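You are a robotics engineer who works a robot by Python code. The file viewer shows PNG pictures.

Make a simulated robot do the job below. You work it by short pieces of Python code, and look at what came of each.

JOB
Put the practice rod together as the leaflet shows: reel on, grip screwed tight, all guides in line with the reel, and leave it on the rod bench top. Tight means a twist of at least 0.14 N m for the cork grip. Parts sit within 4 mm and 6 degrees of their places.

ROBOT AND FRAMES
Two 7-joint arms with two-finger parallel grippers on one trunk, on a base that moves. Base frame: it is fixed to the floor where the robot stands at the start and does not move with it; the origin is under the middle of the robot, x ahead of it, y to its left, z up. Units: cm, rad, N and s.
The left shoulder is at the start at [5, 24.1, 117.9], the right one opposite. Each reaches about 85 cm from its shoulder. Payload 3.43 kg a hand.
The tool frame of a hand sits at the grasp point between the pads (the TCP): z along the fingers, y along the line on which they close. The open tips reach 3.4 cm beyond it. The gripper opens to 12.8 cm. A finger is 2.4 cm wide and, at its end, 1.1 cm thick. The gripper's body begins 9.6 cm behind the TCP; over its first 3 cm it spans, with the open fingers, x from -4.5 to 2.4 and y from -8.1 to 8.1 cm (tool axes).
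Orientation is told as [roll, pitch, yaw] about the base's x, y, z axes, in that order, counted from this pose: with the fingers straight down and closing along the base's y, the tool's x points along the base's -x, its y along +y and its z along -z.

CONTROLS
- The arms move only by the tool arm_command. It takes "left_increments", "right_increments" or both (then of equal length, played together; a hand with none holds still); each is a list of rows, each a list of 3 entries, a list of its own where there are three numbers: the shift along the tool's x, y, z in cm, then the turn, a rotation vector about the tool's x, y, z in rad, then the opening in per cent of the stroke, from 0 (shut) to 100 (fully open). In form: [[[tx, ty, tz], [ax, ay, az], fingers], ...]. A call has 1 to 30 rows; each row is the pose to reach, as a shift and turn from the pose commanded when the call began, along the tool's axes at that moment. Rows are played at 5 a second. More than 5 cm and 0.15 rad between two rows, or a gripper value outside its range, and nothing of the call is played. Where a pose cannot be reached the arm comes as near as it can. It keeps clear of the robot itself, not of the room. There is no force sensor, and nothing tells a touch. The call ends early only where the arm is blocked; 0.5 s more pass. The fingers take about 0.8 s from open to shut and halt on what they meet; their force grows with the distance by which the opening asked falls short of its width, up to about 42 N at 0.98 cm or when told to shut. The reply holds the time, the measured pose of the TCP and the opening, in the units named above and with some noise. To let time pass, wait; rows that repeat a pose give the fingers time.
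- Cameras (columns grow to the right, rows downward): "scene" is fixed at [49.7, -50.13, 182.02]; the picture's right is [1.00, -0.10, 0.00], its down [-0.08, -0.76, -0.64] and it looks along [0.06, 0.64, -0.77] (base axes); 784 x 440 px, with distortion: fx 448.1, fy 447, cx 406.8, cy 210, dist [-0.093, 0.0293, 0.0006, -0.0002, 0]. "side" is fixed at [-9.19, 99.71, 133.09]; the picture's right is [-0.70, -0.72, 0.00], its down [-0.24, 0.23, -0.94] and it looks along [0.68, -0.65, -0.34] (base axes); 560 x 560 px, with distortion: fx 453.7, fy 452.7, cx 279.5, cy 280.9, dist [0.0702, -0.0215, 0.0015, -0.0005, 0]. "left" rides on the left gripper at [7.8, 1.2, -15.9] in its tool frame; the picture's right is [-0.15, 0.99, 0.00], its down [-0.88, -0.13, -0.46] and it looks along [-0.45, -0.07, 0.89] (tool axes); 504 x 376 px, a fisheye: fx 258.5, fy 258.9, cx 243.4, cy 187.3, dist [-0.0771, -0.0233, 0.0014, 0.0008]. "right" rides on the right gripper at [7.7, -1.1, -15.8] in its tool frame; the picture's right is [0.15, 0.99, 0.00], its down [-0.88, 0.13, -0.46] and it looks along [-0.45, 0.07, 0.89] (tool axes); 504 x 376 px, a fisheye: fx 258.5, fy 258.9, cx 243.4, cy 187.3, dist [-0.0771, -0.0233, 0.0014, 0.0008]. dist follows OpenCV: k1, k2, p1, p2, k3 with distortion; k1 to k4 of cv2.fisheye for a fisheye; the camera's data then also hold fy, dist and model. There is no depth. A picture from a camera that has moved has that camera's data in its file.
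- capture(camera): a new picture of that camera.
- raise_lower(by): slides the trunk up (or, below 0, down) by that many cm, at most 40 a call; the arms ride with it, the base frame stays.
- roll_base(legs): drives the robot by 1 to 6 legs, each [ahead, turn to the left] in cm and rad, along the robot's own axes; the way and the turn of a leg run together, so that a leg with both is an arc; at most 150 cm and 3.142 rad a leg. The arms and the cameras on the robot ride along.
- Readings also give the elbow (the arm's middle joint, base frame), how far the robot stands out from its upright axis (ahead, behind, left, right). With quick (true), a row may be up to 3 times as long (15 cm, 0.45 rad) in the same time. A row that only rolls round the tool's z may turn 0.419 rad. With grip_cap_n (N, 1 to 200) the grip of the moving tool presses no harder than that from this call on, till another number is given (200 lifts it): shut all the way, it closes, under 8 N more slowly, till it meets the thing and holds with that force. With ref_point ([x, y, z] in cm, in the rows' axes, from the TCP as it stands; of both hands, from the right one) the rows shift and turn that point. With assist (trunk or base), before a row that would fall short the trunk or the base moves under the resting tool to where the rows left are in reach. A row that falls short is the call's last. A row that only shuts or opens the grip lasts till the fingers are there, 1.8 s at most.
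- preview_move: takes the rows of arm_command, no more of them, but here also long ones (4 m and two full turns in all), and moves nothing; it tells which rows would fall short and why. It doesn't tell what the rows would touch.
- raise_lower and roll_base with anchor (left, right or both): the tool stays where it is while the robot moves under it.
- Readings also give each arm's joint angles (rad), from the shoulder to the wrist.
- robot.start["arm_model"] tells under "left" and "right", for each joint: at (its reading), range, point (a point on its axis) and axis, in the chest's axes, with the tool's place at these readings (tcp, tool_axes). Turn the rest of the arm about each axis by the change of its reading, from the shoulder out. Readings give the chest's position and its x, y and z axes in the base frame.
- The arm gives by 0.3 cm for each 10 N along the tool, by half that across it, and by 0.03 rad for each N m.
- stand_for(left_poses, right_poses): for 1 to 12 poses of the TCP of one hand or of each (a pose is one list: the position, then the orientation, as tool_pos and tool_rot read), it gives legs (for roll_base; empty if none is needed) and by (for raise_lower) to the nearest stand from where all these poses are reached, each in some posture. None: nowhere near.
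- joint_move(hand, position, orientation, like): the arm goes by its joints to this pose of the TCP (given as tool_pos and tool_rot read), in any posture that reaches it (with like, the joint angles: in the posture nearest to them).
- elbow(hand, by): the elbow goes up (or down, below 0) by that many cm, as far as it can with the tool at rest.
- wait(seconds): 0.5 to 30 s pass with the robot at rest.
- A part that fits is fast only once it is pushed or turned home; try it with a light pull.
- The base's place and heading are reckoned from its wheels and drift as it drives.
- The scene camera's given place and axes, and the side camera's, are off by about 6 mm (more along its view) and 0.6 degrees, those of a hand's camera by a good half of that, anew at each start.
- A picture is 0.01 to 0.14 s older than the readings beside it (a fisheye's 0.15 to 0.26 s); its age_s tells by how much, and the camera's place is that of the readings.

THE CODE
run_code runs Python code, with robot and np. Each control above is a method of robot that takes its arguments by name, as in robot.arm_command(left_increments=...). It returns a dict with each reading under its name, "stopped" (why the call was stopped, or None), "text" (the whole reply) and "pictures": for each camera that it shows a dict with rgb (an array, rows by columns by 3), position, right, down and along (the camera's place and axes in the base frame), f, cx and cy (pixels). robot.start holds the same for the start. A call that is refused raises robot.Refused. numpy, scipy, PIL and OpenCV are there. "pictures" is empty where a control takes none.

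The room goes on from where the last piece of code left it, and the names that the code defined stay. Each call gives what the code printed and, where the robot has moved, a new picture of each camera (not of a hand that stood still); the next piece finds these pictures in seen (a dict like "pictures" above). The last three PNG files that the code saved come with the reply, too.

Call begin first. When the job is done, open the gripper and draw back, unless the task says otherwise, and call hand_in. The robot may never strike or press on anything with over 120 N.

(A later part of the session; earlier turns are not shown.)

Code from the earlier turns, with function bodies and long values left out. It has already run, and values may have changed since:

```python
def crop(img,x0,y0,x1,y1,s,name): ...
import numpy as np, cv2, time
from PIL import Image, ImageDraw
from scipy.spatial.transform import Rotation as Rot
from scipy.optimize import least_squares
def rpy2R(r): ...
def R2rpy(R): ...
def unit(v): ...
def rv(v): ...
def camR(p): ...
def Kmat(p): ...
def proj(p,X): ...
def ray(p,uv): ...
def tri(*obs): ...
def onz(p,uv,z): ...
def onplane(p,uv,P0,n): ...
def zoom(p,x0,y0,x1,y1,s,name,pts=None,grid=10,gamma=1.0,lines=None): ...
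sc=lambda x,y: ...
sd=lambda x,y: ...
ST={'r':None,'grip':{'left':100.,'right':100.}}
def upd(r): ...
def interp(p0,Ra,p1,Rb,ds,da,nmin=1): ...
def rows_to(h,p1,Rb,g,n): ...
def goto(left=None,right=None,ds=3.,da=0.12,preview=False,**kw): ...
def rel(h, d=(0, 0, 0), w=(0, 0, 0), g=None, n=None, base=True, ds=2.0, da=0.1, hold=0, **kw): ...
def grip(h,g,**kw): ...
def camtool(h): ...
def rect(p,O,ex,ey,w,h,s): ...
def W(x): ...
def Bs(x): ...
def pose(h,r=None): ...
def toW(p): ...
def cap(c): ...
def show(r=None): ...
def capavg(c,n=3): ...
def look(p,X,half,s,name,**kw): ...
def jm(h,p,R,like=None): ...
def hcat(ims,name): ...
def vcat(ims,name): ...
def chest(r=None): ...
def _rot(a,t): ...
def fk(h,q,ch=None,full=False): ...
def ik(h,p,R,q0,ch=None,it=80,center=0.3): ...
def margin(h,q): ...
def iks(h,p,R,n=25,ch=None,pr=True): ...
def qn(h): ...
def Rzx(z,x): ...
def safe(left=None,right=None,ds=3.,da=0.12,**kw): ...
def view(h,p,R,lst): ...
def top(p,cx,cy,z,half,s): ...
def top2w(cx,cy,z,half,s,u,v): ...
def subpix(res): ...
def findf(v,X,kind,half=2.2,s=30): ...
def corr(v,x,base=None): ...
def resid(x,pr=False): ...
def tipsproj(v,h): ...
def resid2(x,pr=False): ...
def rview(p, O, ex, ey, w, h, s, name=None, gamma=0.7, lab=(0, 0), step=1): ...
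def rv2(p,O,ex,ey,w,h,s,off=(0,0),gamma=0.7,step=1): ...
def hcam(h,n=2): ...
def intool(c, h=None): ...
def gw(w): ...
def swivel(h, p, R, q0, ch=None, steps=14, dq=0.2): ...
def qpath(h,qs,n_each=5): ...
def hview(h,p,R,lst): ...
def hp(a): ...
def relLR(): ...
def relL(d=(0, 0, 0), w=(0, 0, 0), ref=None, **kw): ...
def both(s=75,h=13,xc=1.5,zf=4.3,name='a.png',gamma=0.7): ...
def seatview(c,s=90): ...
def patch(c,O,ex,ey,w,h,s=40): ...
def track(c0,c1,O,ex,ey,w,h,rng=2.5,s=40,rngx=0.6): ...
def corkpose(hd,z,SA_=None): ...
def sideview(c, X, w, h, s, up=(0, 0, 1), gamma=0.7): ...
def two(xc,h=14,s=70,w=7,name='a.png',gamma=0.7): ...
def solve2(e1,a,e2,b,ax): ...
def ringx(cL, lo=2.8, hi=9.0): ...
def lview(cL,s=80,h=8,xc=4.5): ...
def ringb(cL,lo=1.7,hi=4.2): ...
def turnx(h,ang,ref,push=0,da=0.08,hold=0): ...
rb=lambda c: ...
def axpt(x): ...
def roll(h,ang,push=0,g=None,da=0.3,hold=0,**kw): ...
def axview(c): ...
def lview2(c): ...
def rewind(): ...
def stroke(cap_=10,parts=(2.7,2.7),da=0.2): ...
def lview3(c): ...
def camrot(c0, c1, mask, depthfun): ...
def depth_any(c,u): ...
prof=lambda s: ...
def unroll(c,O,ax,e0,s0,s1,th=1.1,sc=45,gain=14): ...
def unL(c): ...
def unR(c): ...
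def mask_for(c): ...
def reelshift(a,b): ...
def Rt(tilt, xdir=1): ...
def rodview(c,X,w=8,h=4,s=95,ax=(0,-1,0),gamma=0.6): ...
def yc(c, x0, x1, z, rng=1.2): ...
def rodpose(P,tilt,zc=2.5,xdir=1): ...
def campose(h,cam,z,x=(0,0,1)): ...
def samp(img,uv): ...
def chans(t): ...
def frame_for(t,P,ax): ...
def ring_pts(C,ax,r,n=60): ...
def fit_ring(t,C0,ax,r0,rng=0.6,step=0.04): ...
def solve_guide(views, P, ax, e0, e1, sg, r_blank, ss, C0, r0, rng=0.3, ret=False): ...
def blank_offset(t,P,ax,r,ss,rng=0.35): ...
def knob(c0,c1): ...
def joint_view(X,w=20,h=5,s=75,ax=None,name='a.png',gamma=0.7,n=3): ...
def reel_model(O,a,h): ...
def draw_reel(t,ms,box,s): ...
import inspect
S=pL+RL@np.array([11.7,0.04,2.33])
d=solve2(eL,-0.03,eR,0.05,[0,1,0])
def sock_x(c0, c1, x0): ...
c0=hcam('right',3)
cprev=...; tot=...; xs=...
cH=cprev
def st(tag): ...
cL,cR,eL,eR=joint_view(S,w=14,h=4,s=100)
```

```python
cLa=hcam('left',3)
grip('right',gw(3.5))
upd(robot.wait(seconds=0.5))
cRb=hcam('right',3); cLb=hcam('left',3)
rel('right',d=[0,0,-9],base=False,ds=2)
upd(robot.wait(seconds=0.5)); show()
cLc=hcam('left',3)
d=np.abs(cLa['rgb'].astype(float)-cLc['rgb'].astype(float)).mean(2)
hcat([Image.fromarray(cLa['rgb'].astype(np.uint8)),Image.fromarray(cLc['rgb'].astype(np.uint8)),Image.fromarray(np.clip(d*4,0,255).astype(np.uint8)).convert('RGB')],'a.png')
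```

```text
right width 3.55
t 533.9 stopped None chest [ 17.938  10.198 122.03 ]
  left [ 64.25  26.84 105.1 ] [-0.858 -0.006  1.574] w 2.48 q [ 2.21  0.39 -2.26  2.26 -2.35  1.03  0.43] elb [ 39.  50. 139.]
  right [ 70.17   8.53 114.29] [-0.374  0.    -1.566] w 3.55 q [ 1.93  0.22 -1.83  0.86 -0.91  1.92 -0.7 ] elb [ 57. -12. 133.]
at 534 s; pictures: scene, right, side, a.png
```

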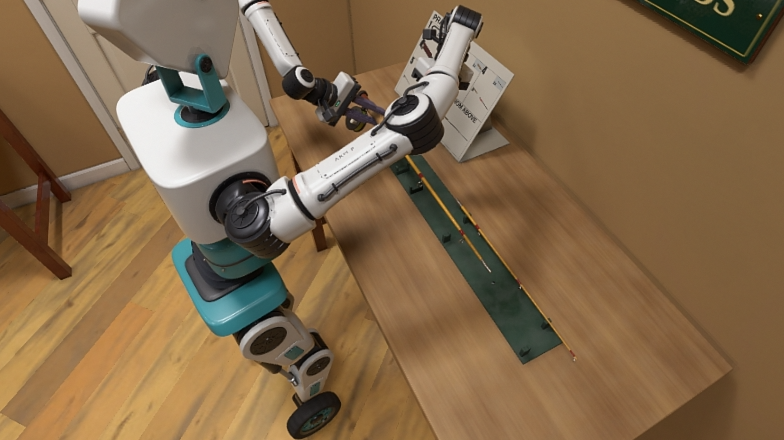

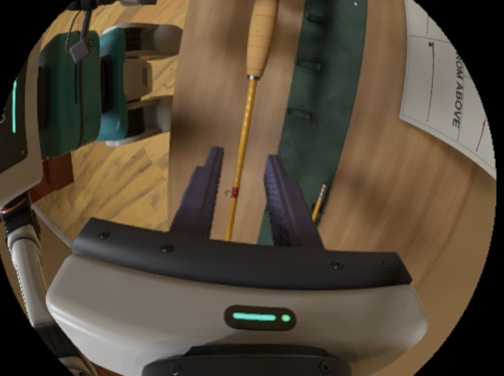

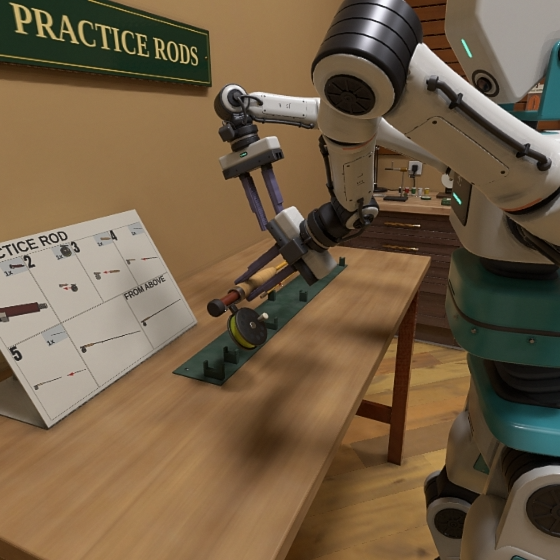

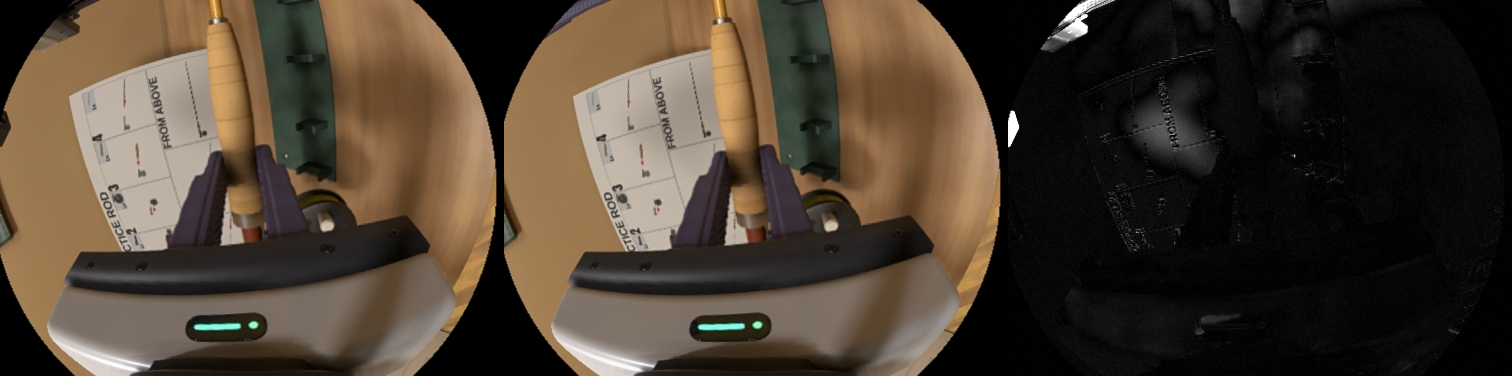

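```python
pL,RL=pose('left'); axL=RL[:,0]; S=pL+RL@np.array([11.7,0.04,2.33]); G1=S+axL*15.0; print('S',S,'G1',G1,axL)
grip('right',gw(9))
Pg=S+axL*18.0
p,R=rodpose(Pg,0.38,zc=11.5); print(safe(right=(p,R)) is not None)
views=[]
for tl in (0.38,0.70):
    p,R=rodpose(Pg,tl,zc=-4.5)
    r=safe(right=(p,R),ds=2.5)
    if r is None: break
    upd(robot.wait(seconds=0.5)); views.append(hcam('right',4))
show()
hcat([Image.fromarray(v['rgb'].astype(np.uint8)).resize((756,564),Image.LANCZOS) for v in views],'a.png')
```

```text
S [ 66.032  15.152 103.476] G1 [ 66.087   0.153 103.386] [ 0.004 -1.    -0.006]
right width 9.0
True
off right [-0.038 -0.026 -0.329] 0.005
t 540.7 stopped None chest [ 17.983  10.148 121.84 ]
  left [ 64.25  26.84 105.1 ] [-0.858 -0.006  1.574] w 2.48 q [ 2.21  0.39 -2.26  2.26 -2.35  1.03  0.43] elb [ 39.  50. 138.]
  right [63.23 -2.85 99.99] [-0.693  0.    -1.569] w 9.0 q [ 1.74  0.58 -2.01  1.25 -0.83  1.79 -0.78] elb [ 57. -23. 126.]
at 541 s; pictures: scene, right, side, a.png
```

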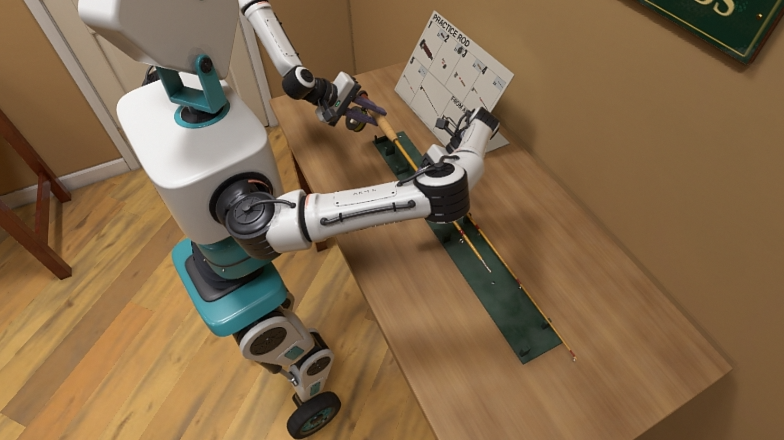

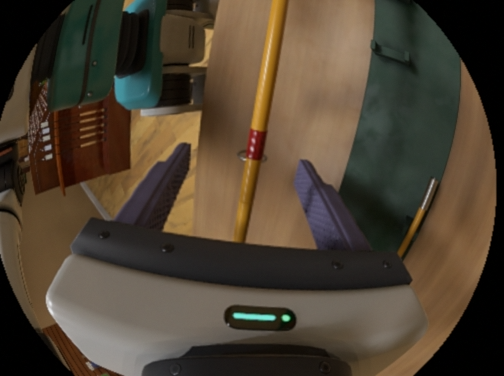

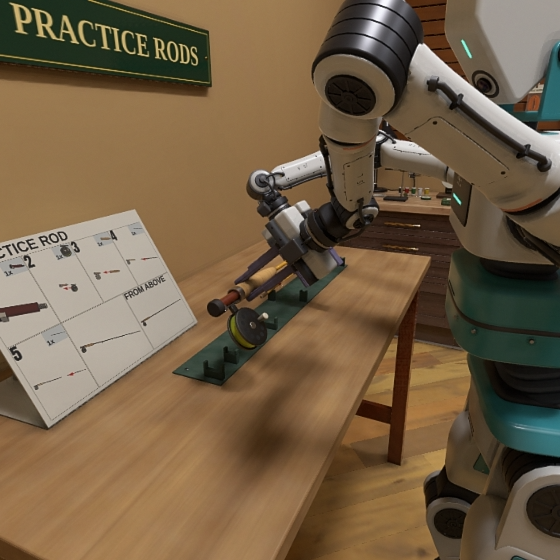

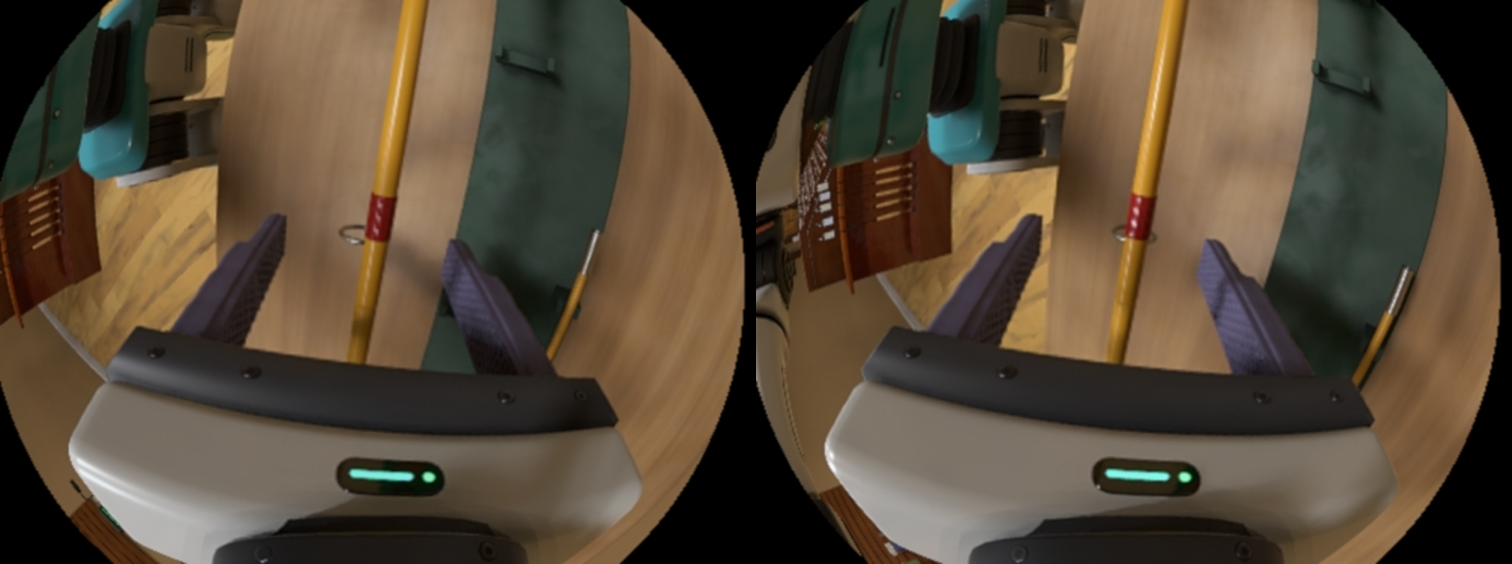

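```python
ims=[]
for v in views:
    d,e=frame_for(v,G1,axL)
    print('view dir angle (from down toward robot) %.1f'%np.degrees(np.arctan2(-d[0],-d[2])), 'e',e, 'dist',(G1-v['position'])@d)
    ims.append(rv2(v,G1,axL,e,6,4,130,gamma=0.7))
hcat(ims,'b.png')
a0=np.radians(40); C0=G1+1.47*np.array([-np.sin(a0),0,-np.cos(a0)])
solve_guide(views,G1,axL,np.array([0,0,-1.]),np.array([-1.,0,0]),0,0.35,[-2.5,-1.8,1.8,2.5],C0,0.77,rng=0.6)
```

```text
view dir angle (from down toward robot) 16.3 e [ 0.96   0.005 -0.281] dist 11.854202515236082
view dir angle (from down toward robot) 33.4 e [ 0.835  0.006 -0.551] dist 12.205320876929585
  ring [ 64.854   0.373 102.272] 0.687 -0.056 blank [-0.05  -0.13  -0.067  0.025] [0.32 0.42 0.31 0.56] off -0.721 view -163.7
  ring [ 65.219   0.576 102.022] 0.397 -0.117 blank [-0.117 -0.037 -0.13  -0.147] [0.4  0.35 0.4  0.4 ] off 0.134 view -146.6
r 3.784 angle 30.75 deg res [-0. -0.]
at 541 s; pictures: b.png, a.png
```

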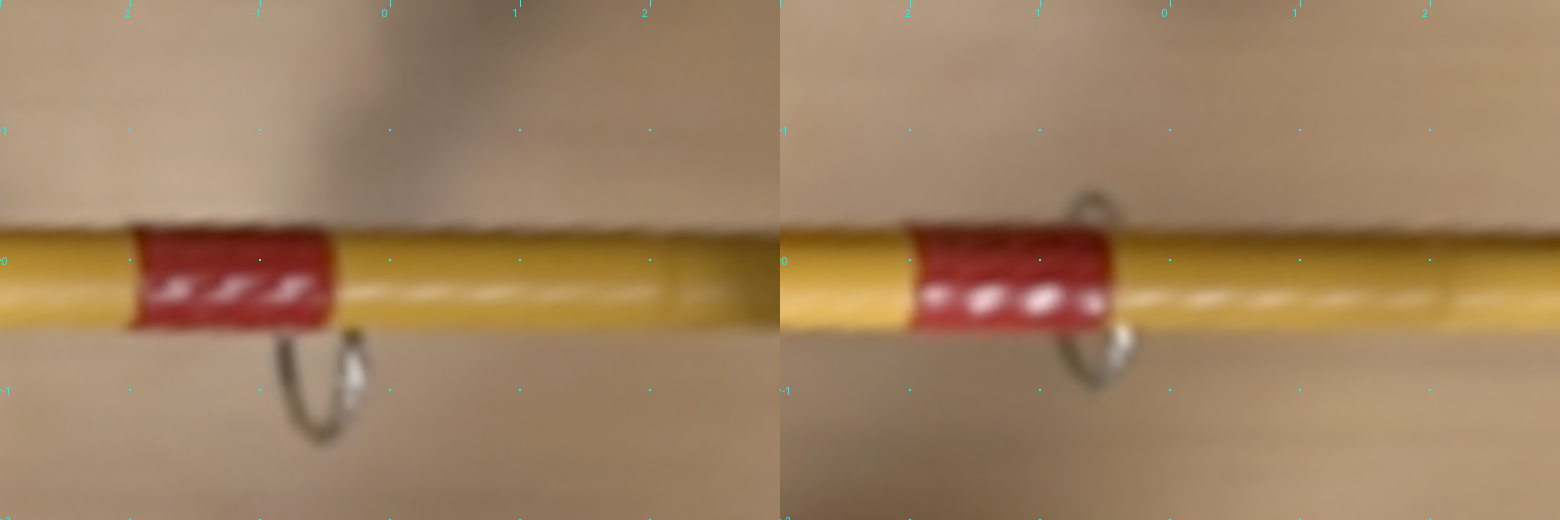

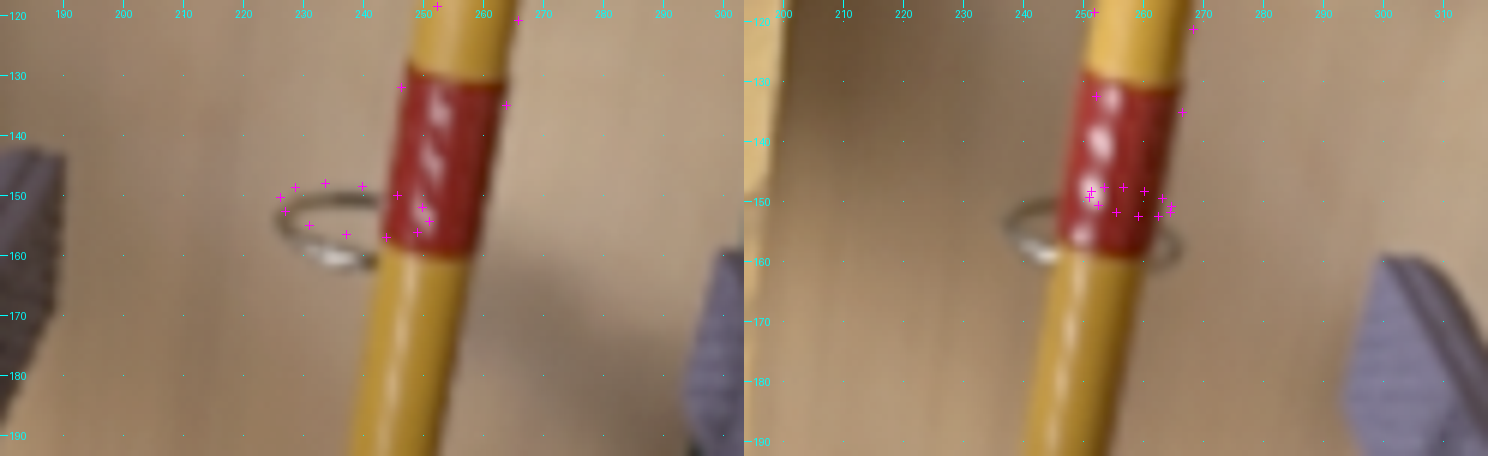

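```python
for tl in (0.82,-0.3):
    p0,R0=pose('right'); 
    cur=-ST.get('tilt',0) if False else np.arctan2(-R0[0,2],-R0[2,2])
    for tt in np.linspace(cur,tl,int(abs(tl-cur)/0.3)+2)[1:]:
        p,R=rodpose(Pg,tt,zc=-4.5); r=safe(right=(p,R),ds=2.5)
        if r is None: break
    if r is None: continue
    upd(robot.wait(seconds=0.5)); views.append(hcam('right',4))
p,R=rodpose(Pg,-0.3,zc=9); safe(right=(p,R))
G1b=G1-axL*1.0
ims=[]
for v in views:
    d,e=frame_for(v,G1b,axL)
    print('view dir %.1f'%np.degrees(np.arctan2(-d[0],-d[2])),'dist %.2f'%((G1b-v['position'])@d))
    ims.append(rv2(v,G1b,axL,e,3.6,5,110,gamma=0.7))
hcat(ims,'b.png'); show()
```

```text
off right [ 1.891 -0.802 -0.438] 0.338
STOPPED stopped in row 5 (right hand): the arm was blocked; the commanded pose is now the measured one
STOPPED stopped in row 7 (right hand): the arm was blocked; the commanded pose is now the measured one
off right [-0.941  0.913  0.998] 1.284
PREVIEW: right hand would fall short: row 5, 6, 7, 8, 9, 10, 11, 12, 13 (row 5: the arm would meet the robot's body; short by 0.1 cm and 0.07 rad; another posture of the arm reaches the last pose; with assist the robot looks for a place from which the rows are in reach)
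PREVIEW: right hand would fall short: row 4, 5, 6, 7, 8, 9, 10, 11, 12, 13 (row 4: joint 7 at its end (1 is at the shoulder); short by 1.0 cm and 0.122 rad; another posture of the arm reaches the last pose; with assist the robot looks for a place from which the rows are in reach)
view dir 16.3 dist 11.85
view dir 33.4 dist 12.21
view dir 6.8 dist 10.59
t 551.2 stopped None chest [ 17.8    10.177 122.29 ]
  left [ 61.48  24.71 105.63] [-0.87  -0.022  1.594] w 2.48 q [ 2.21  0.31 -2.2   2.33 -2.31  1.16  0.52] elb [ 41.  47. 140.]
  right [65.34 -1.93 99.87] [ 1.245 -0.208  0.059] w 8.99 q [ 0.15  0.83 -0.06  1.75 -1.12  1.29 -3.01] elb [ 37. -34. 102.]
at 551 s; pictures: scene, right, left, side, b.png
```

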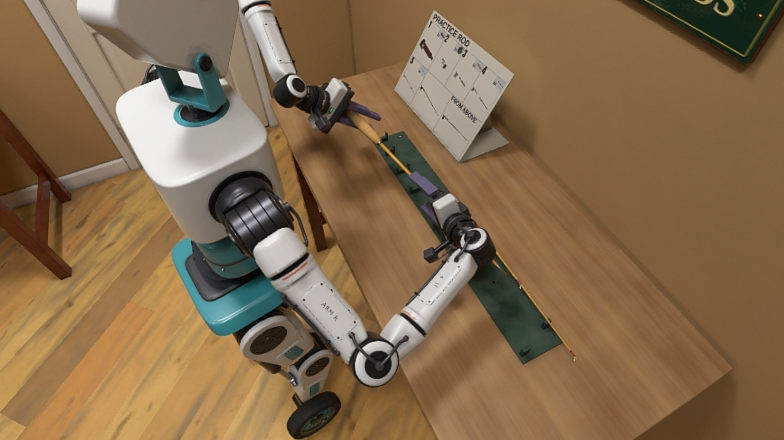

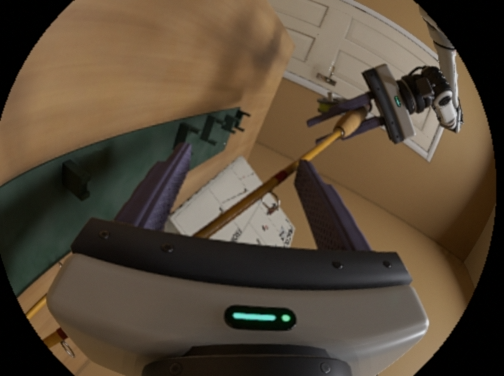

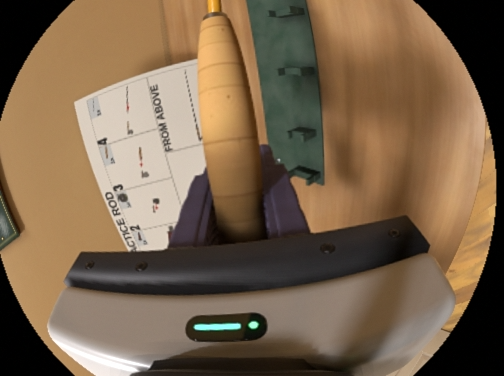

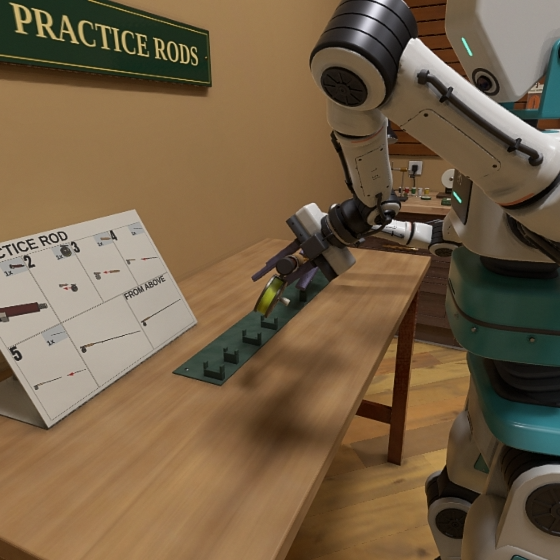

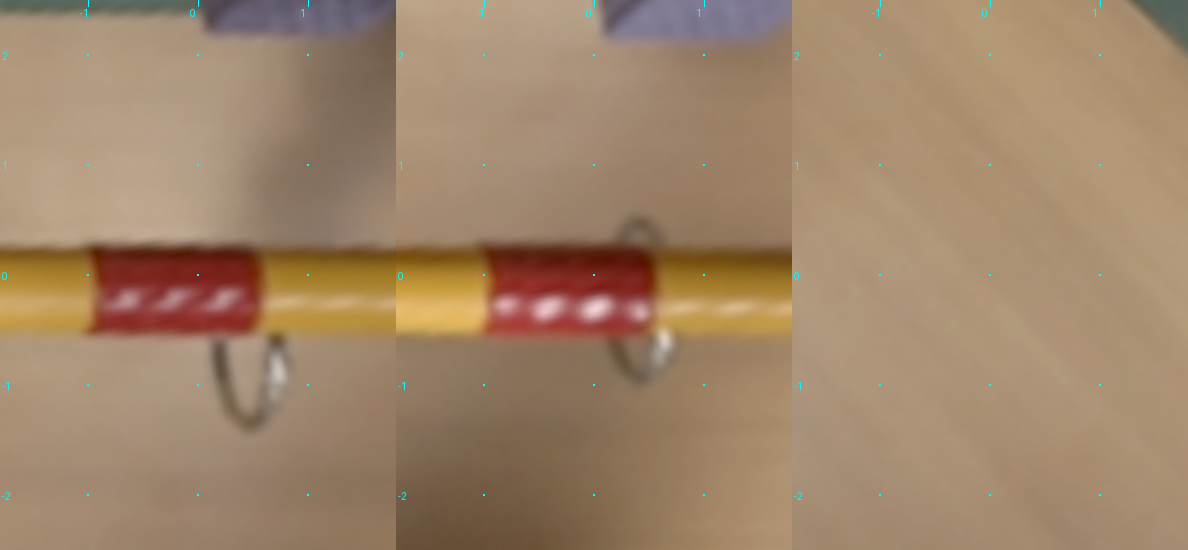

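```python
import types, dis
def names(co):
    s=set(co.co_names)
    for c in co.co_consts:
        if isinstance(c,types.CodeType): s|=names(c)
    return s
G_=globals()
used={}
for k,f in list(G_.items()):
    if isinstance(f,types.FunctionType) and f.__globals__ is G_:
        for n_ in names(f.__code__):
            if n_ in G_ and not isinstance(G_[n_],(types.FunctionType,types.ModuleType,type)) and not callable(G_[n_]): used.setdefault(n_,[]).append(k)
for n_,fs in used.items(): print(n_,fs)
print(R0)
dis.dis(rpy2R)
print(ST.keys())
print({k:(v if not isinstance(v,dict) else list(v.keys())) for k,v in ST.items()})
```

```text
R0 ['rpy2R', 'R2rpy']
ST ['upd', 'pose', 'show', 'goto', 'rel', 'chest', 'qn', 'safe', 'qpath', 'turnx', 'roll']
AW ['pose', 'W', 'Bs', 'jm', 'chest']
robot ['goto', 'rel', 'cap', 'jm', 'view', 'safe', 'hview', 'both', 'turnx', 'roll', 'rewind', 'stroke', 'st']
_M ['fk', 'ik', 'margin', 'iks']
ALL ['resid', 'resid2']
hand ['resid', 'resid2']
OBS ['resid', 'resid2']
use ['resid', 'resid2']
CAL ['tipsproj', 'hcam']
nv ['resid2']
NOM ['resid2']
FT ['resid2']
TC ['hcam', 'intool', 'campose']
M_LR ['relLR']
SA ['corkpose']
Rl ['axpt']
pl ['axpt']
LS ['stroke']
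x ['camrot', 'fit_ring', 'solve_guide']
A ['depth_any']
nl ['depth_any']
ey ['depth_any']
ex ['depth_any']
log ['unroll']
circ ['mask_for']
cH ['st']
xs ['st']
[[ 0.251  0.696 -0.673]
 [ 0.946 -0.322  0.019]
 [-0.203 -0.642 -0.739]]
  8           RESUME                   0
              LOAD_GLOBAL              0 (Rot)
              LOAD_ATTR                2 (from_euler)
              PUSH_NULL
              LOAD_CONST               1 ('xyz')
              LOAD_FAST                0 (r)
              CALL                     2
              LOAD_ATTR                5 (as_matrix + NULL|self)
              CALL                     0
              LOAD_GLOBAL              6 (R0)
              BINARY_OP                4 (@)
              RETURN_VALUE
dict_keys(['r', 'grip'])
{'r': ['stopped', 'text', 'time', 'left_tool_pos', 'left_tool_rot', 'left_grip_width', 'left_joint angles', 'left_elbow', 'right_tool_pos', 'right_tool_rot', 'right_grip_width', 'right_joint angles', 'right_elbow', "right joints allow a turn about the tool's z of", 'trunk travel left (down, up)', 'robot x, y, heading', 'stands out', 'chest position', 'chest axes', 'pictures'], 'grip': ['left', 'right']}
at 551 s; pictures: none, as the robot has not moved
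```

```python
dis.dis(R2rpy)
R0=np.diag([-1.,1,-1])
def rpy2R(r,_R=np.diag([-1.,1,-1])): return Rot.from_euler('xyz',r).as_matrix()@_R
def R2rpy(R,_R=np.diag([-1.,1,-1])): return Rot.from_matrix(R@_R.T).as_euler('xyz')
upd(robot.wait(seconds=0.5)); show()
print(ST['r']['text'])
for h_ in('left','right'):
    p_,R_=pose(h_); print(h_,p_,'x',R_[:,0],'y',R_[:,1],'z',R_[:,2])
cL=hcam('left',3); cR=hcam('right',3); cS=cap('scene'); cD=cap('side')
hcat([Image.fromarray(v['rgb'].astype(np.uint8)).resize((1008,752),Image.LANCZOS) for v in (cL,cR)],'a.png')
Image.fromarray(cS['rgb'].astype(np.uint8)).crop((290,60,610,380)).resize((1120,1120),Image.LANCZOS).save('b.png')
Image.fromarray(cD['rgb'].astype(np.uint8)).crop((170,170,450,400)).resize((1120,920),Image.LANCZOS).save('c.png')
```

```text
9           RESUME                   0
              LOAD_GLOBAL              0 (Rot)
              LOAD_ATTR                2 (from_matrix)
              PUSH_NULL
              LOAD_FAST                0 (R)
              LOAD_GLOBAL              4 (R0)
              LOAD_ATTR                6 (T)
              BINARY_OP                4 (@)
              CALL                     1
              LOAD_ATTR                9 (as_euler + NULL|self)
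              LOAD_CONST               1 ('xyz')
              CALL                     1
              RETURN_VALUE
t 551.7 stopped None chest [ 17.797  10.167 122.29 ]
  left [ 61.46  24.71 105.62] [-0.87  -0.022  1.594] w 2.48 q [ 2.21  0.31 -2.2   2.33 -2.31  1.16  0.52] elb [ 41.  47. 140.]
  right [65.34 -1.92 99.88] [ 1.245 -0.208  0.06 ] w 8.99 q [ 0.15  0.83 -0.06  1.75 -1.12  1.29 -3.01] elb [ 37. -34. 102.]
time: 551.7
left_tool_pos: [48.21, 45.43, 105.62]
left_tool_rot: [-0.87, -0.022, 1.968]
left_grip_width: 2.48
left_joint angles: [2.213, 0.311, -2.201, 2.33, -2.313, 1.157, 0.524]
left_elbow: [20.68, 59.01, 139.5]
right_tool_pos: [61.54, 22.05, 99.88]
right_tool_rot: [1.245, -0.208, 0.433]
right_grip_width: 8.99
right_joint angles: [0.15, 0.834, -0.058, 1.752, -1.122, 1.288, -3.011]
right_elbow: [46.92, -17.89, 101.54]
trunk travel left (down, up): [-39.3, 0.8]
robot x, y, heading: [13.05, 16.12, 0.574]
stands out: [50.0, 28.0, 39.1, 53.7]
chest position: [12.86, 15.96, 122.29]
chest axes: [[0.8396, 0.5431, -0.0001], [-0.5431, 0.8396, 0.0], [0.0001, 0.0001, 1.0]]
left [ 61.463  24.707 105.62 ] x [ 0.024 -0.999 -0.022] y [-0.645  0.002 -0.764] z [ 0.764  0.032 -0.645]
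right [65.343 -1.925 99.88 ] x [-0.977 -0.058 -0.207] y [-0.214  0.308  0.927] z [ 0.01   0.95  -0.313]
at 552 s; pictures: scene, side, b.png, c.png
```

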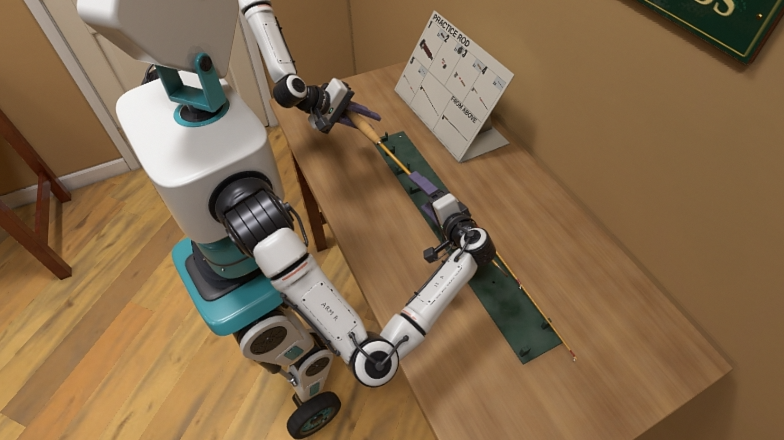

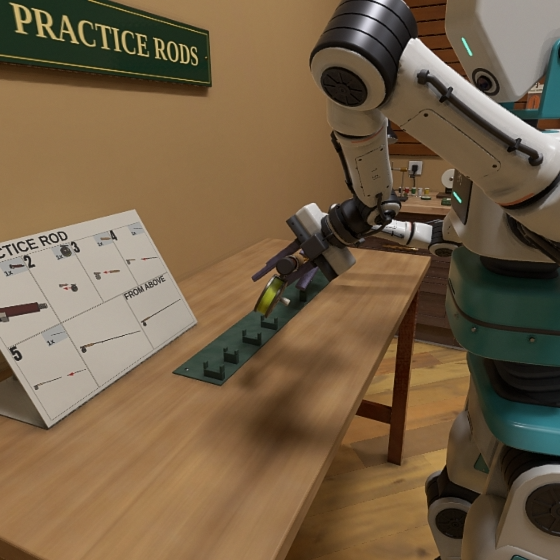

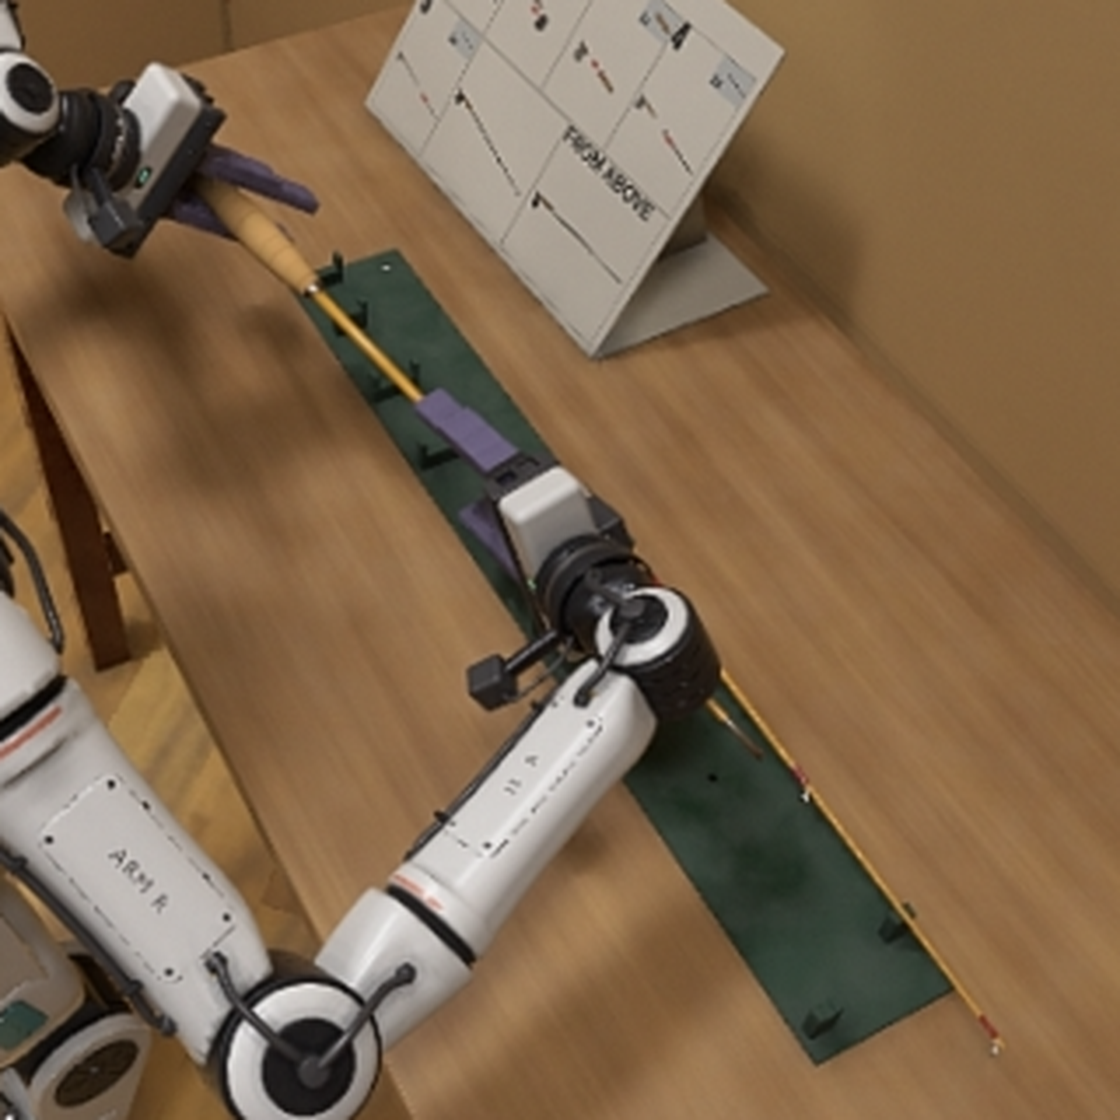

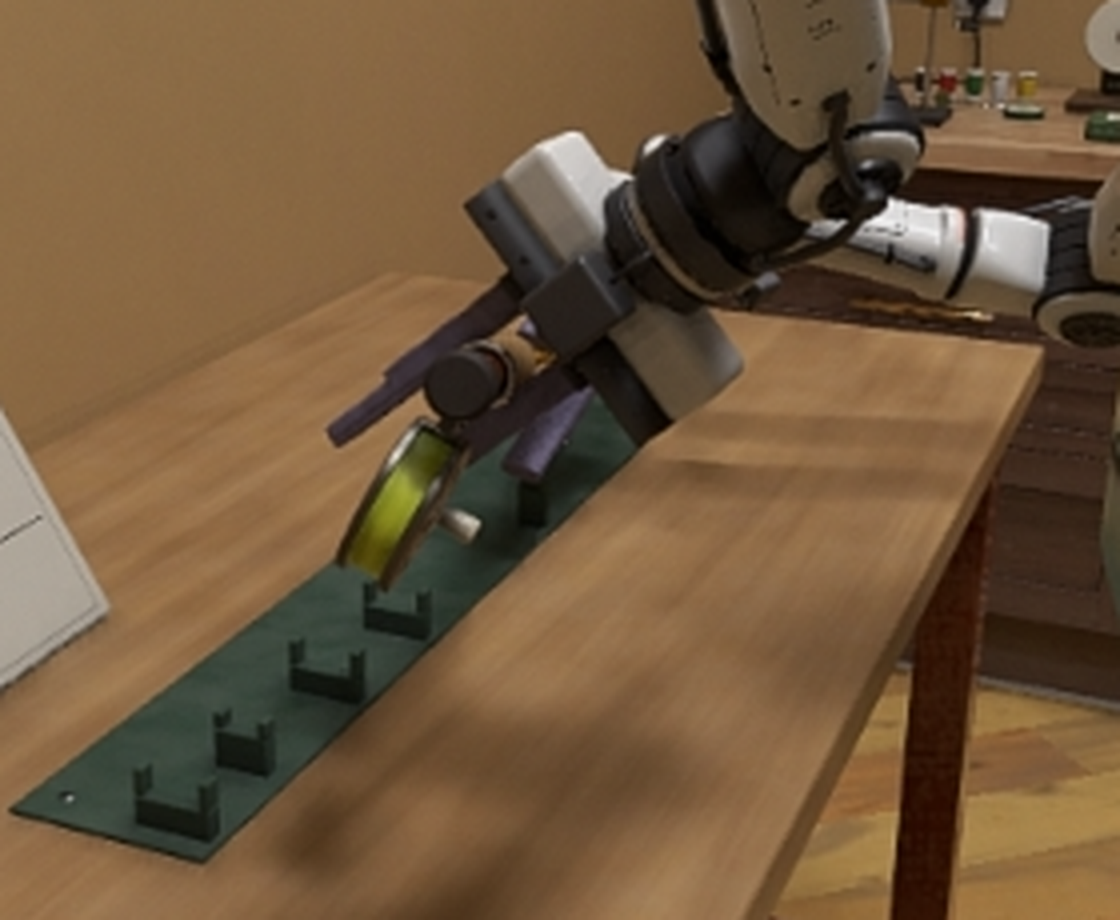

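```python
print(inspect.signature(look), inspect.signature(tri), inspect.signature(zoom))
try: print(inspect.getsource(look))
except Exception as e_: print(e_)
look(cL,None,None,None,'a.png') if False else None
def grid(c,box,s,name,gamma=0.8,pts=None):
    x0,y0,x1,y1=box
    a=(255*(np.asarray(c['rgb'],float)/255)**gamma).astype(np.uint8)
    im=Image.fromarray(a).crop(box).resize((int((x1-x0)*s),int((y1-y0)*s)),Image.LANCZOS); dr=ImageDraw.Draw(im)
    stp=10 if s>=5 else 20
    for u in range(int(np.ceil(x0/stp)*stp),x1,stp):
        dr.text(((u-x0+0.5)*s-8,1),str(u),fill=(0,255,255))
        for v in range(int(np.ceil(y0/stp)*stp),y1,stp):
            X_,Y_=(u-x0+0.5)*s,(v-y0+0.5)*s; dr.rectangle([X_-0.5,Y_-0.5,X_+0.5,Y_+0.5],fill=(0,255,255))
    for v in range(int(np.ceil(y0/stp)*stp),y1,stp): dr.text((1,(v-y0+0.5)*s-5),str(v),fill=(0,255,255))
    if pts is not None:
        for u,v in np.atleast_2d(pts):
            X_,Y_=(u-x0+0.5)*s,(v-y0+0.5)*s; dr.line([X_-4,Y_,X_+4,Y_],fill=(255,0,255)); dr.line([X_,Y_-4,X_,Y_+4],fill=(255,0,255))
    if name: im.save(name)
    return im
grid(cL,(120,0,360,280),4,'a.png'); grid(cR,(150,50,450,270),4.5,'b.png'); grid(cS,(330,90,590,370),4,'c.png')
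```

```text
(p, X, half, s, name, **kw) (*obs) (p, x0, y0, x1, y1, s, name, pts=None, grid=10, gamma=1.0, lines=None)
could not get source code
at 552 s; pictures: a.png, b.png, c.png
```

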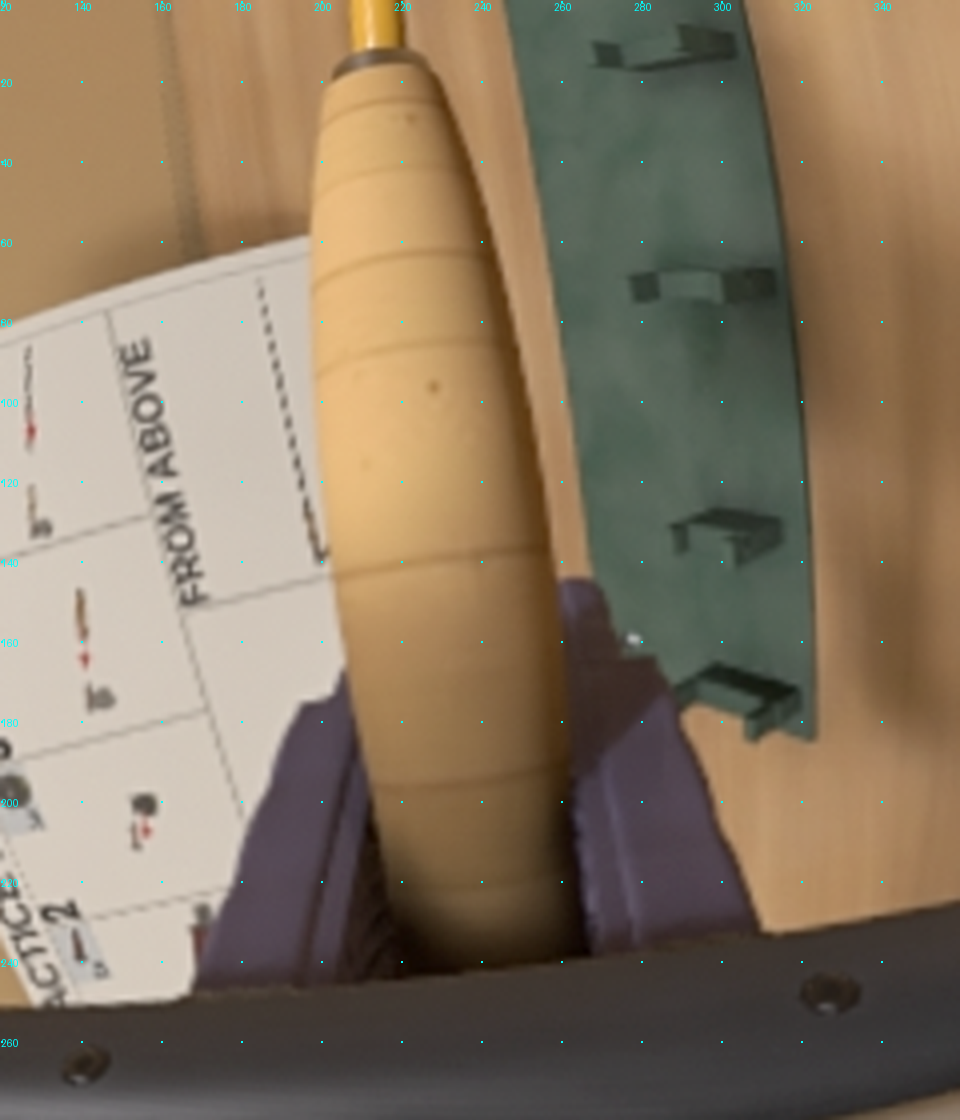

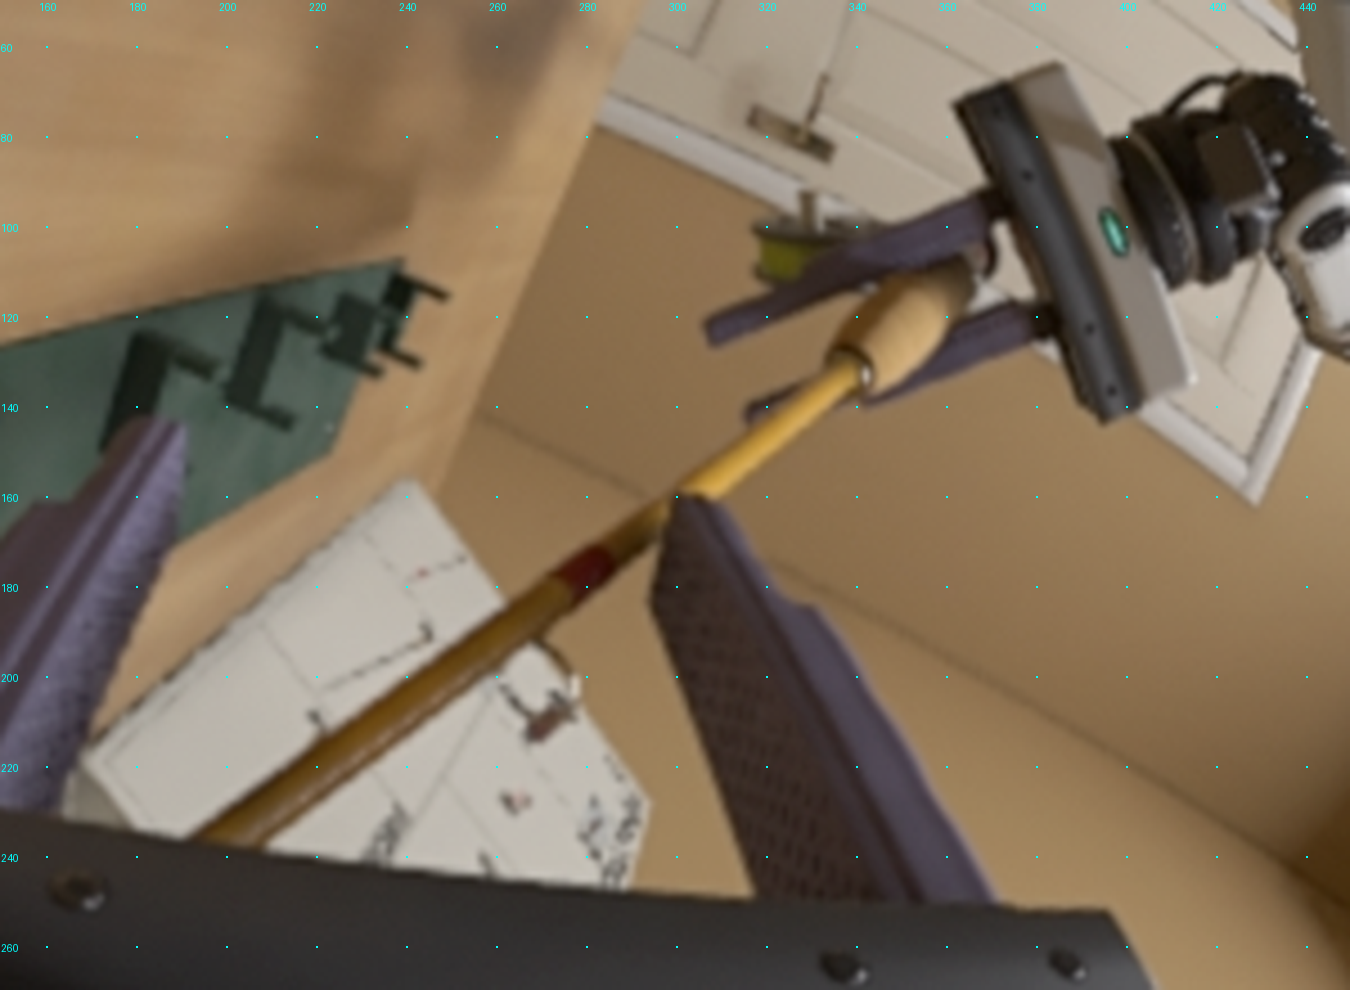

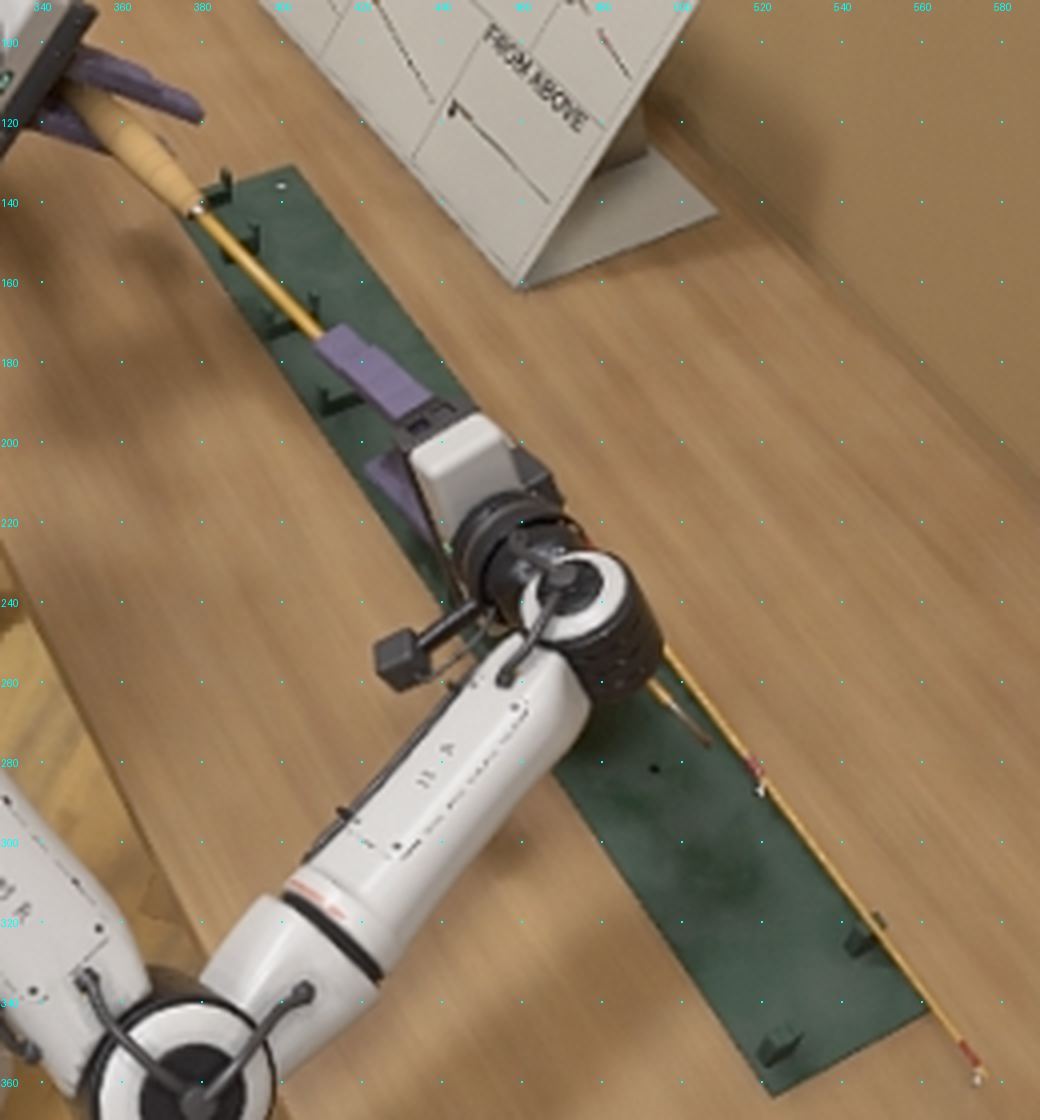

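```python
Sk=tri((cL,(213.5,13)),(cR,(341,133)),(cS,(378.5,141.5))); print('socket',Sk)
Sk=np.array(Sk[0] if isinstance(Sk,tuple) else Sk)
def onsphere(c,px,C,rad):
    r_=ray(c,px); r_=r_[1] if isinstance(r_,tuple) else r_
    r_=np.ravel(r_); o=c['position']-C; b=o@r_; dd=b*b-(o@o-rad*rad)
    return [c['position']+r_*(-b+s_*np.sqrt(max(dd,0))) for s_ in(-1,1)],dd
print('ray',ray(cR,(279,177)))
print('wrap',onsphere(cR,(279,177),Sk,13.8))
print('end',onsphere(cS,(507,276),Sk,44.0))
```

```text
socket (array([ 60.378,  13.938, 106.627]), [[-3.7, 5.2], [1.7, -1.5], [0.8, 1.4]])
ray [ 0.348  0.937 -0.014]
wrap ([array([ 65.294,   1.921, 101.95 ]), array([ 71.896,  19.716, 101.688])], np.float64(90.07609603025048))
end ([array([ 72.317, -27.819,  94.965]), array([ 72.317, -27.819,  94.965])], np.float64(-86.14699052679134))
at 552 s; pictures: none, as the robot has not moved
```

```python
obsl=[(cR,(341,133),1),(cR,(320,147.3),1),(cR,(279,177),1),(cR,(240,206),1),(cR,(201,236),1),
      (cL,(214,2),1),(cL,(214.3,13),1),(cL,(220.5,63),1),(cL,(229.5,139),1),(cL,(236.5,196),1),
      (cS,(378.5,141.5),0.3),(cS,(408,173),0.3),(cS,(493,261.5),0.3),(cS,(507,276),0.3)]
def fitline(obsl,P0,ax0):
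    def f_(x_):
        P=np.array([x_[0],P0[1],x_[1]]); a_=unit(np.array([x_[2],-1,x_[3]])); out=[]
        for c,px,w_ in obsl:
            r_=np.ravel(ray(c,px)); n_=unit(np.cross(r_,a_)); out.append(w_*((c['position']-P)@n_))
        return out
    s_=least_squares(f_,[P0[0],P0[2],ax0[0]/-ax0[1],ax0[2]/-ax0[1]]); x_=s_.x
    return np.array([x_[0],P0[1],x_[1]]),unit(np.array([x_[2],-1,x_[3]])),s_.fun
def along(c,px,P,a_):
    r_=np.ravel(ray(c,px)); t_=np.linalg.lstsq(np.c_[a_,-r_],c['position']-P,rcond=None)[0]; return t_[0]
Pk,ak,res=fitline(obsl,Sk,np.array([0.3,-1,-0.3])); print(Pk,ak,np.round(res,2))
for nm,c,px in(('sockL',cL,(214.3,11)),('sockR',cR,(341,133)),('sockS',cS,(379,142)),('wrap',cR,(279,177)),('end',cS,(507,276))):
    s_=along(c,px,Pk,ak); print(nm,round(s_,2),Pk+ak*s_)
pR,RR=pose('right'); pL,RL=pose('left')
for s_ in range(-24,46,3):
    Q=Pk+ak*s_; print(s_,Q.round(1),'R tool',(RR.T@(Q-pR)).round(1),'L tool',(RL.T@(Q-pL)).round(1))
```

```text
[ 59.705  13.938 106.71 ] [ 0.3   -0.907 -0.295] [-0.21 -0.03  0.07  0.06 -0.01 -0.03 -0.06  0.03  0.1   0.13 -0.19 -0.1   0.03  0.04]
sockL 0.35 [ 59.81   13.62  106.607]
sockR 2.24 [ 60.378  11.903 106.049]
sockS 0.12 [ 59.74   13.83  106.675]
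wrap 15.83 [ 64.457  -0.423 102.043]
end 45.23 [ 73.283 -27.096  93.376]
-24 [ 52.5  35.7 113.8] R tool [ 7.5 27.2 31.3] L tool [-11.4  -0.4 -11.8]
-21 [ 53.4  33.  112.9] R tool [ 6.9 25.4 29. ] L tool [ -8.6  -0.4 -10.6]
-18 [ 54.3  30.3 112. ] R tool [ 6.4 23.5 26.7] L tool [-5.9 -0.3 -9.4]
-15 [ 55.2  27.5 111.1] R tool [ 5.9 21.7 24.4] L tool [-3.1 -0.2 -8.2]
-12 [ 56.1  24.8 110.2] R tool [ 5.3 19.8 22.1] L tool [-0.3 -0.1 -7.1]
-9 [ 57.   22.1 109.4] R tool [ 4.8 18.  19.8] L tool [ 2.4  0.  -5.9]
-6 [ 57.9  19.4 108.5] R tool [ 4.3 16.1 17.5] L tool [ 5.2  0.1 -4.7]
-3 [ 58.8  16.7 107.6] R tool [ 3.7 14.3 15.2] L tool [ 7.9  0.2 -3.6]
0 [ 59.7  13.9 106.7] R tool [ 3.2 12.4 12.9] L tool [10.7  0.3 -2.4]
3 [ 60.6  11.2 105.8] R tool [ 2.6 10.6 10.6] L tool [13.5  0.4 -1.2]
6 [ 61.5   8.5 104.9] R tool [2.1 8.7 8.3] L tool [16.2  0.5 -0.1]
9 [ 62.4   5.8 104.1] R tool [1.6 6.9 6. ] L tool [19.   0.6  1.1]
12 [ 63.3   3.1 103.2] R tool [1.  5.  3.7] L tool [21.7  0.6  2.3]
15 [ 64.2   0.3 102.3] R tool [0.5 3.2 1.4] L tool [24.5  0.7  3.5]
18 [ 65.1  -2.4 101.4] R tool [-0.1  1.3 -0.9] L tool [27.3  0.8  4.6]
21 [ 66.   -5.1 100.5] R tool [-0.6 -0.5 -3.2] L tool [30.   0.9  5.8]
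24 [66.9 -7.8 99.6] R tool [-1.1 -2.4 -5.5] L tool [32.8  1.   7. ]
27 [ 67.8 -10.6  98.8] R tool [-1.7 -4.2 -7.8] L tool [35.5  1.1  8.1]
30 [ 68.7 -13.3  97.9] R tool [ -2.2  -6.1 -10.1] L tool [38.3  1.2  9.3]
33 [ 69.6 -16.   97. ] R tool [ -2.8  -7.9 -12.4] L tool [41.1  1.3 10.5]
36 [ 70.5 -18.7  96.1] R tool [ -3.3  -9.8 -14.7] L tool [43.8  1.4 11.6]
39 [ 71.4 -21.4  95.2] R tool [ -3.8 -11.6 -17. ] L tool [46.6  1.5 12.8]
42 [ 72.3 -24.2  94.3] R tool [ -4.4 -13.5 -19.3] L tool [49.4  1.6 14. ]
45 [ 73.2 -26.9  93.4] R tool [ -4.9 -15.3 -21.6] L tool [52.1  1.6 15.2]
at 552 s; pictures: none, as the robot has not moved
```

```python
pR,RR=pose('right')
print(safe(right=(pR+RR@np.array([2.0,1.6,-1.3]),RR),ds=0.5) is not None)
upd(robot.wait(seconds=0.7)); show()
cL1=hcam('left',2); cR1=hcam('right',2)
grid(cR1,(150,50,450,270),4,'b.png'); grid(cL1,(120,0,360,280),3,'a.png')
```

```text
True
t 554.0 stopped None chest [ 17.797  10.167 122.29 ]
  left [ 61.46  24.7  105.62] [-0.871 -0.021  1.596] w 2.51 q [ 2.21  0.31 -2.2   2.33 -2.31  1.16  0.52] elb [ 41.  48. 139.]
  right [ 63.    -2.98 101.47] [ 1.245 -0.208  0.06 ] w 8.99 q [ 0.04  0.88  0.04  1.85 -1.08  1.28 -2.98] elb [ 35. -35. 102.]
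at 554 s; pictures: scene, right, side, b.png, a.png
```

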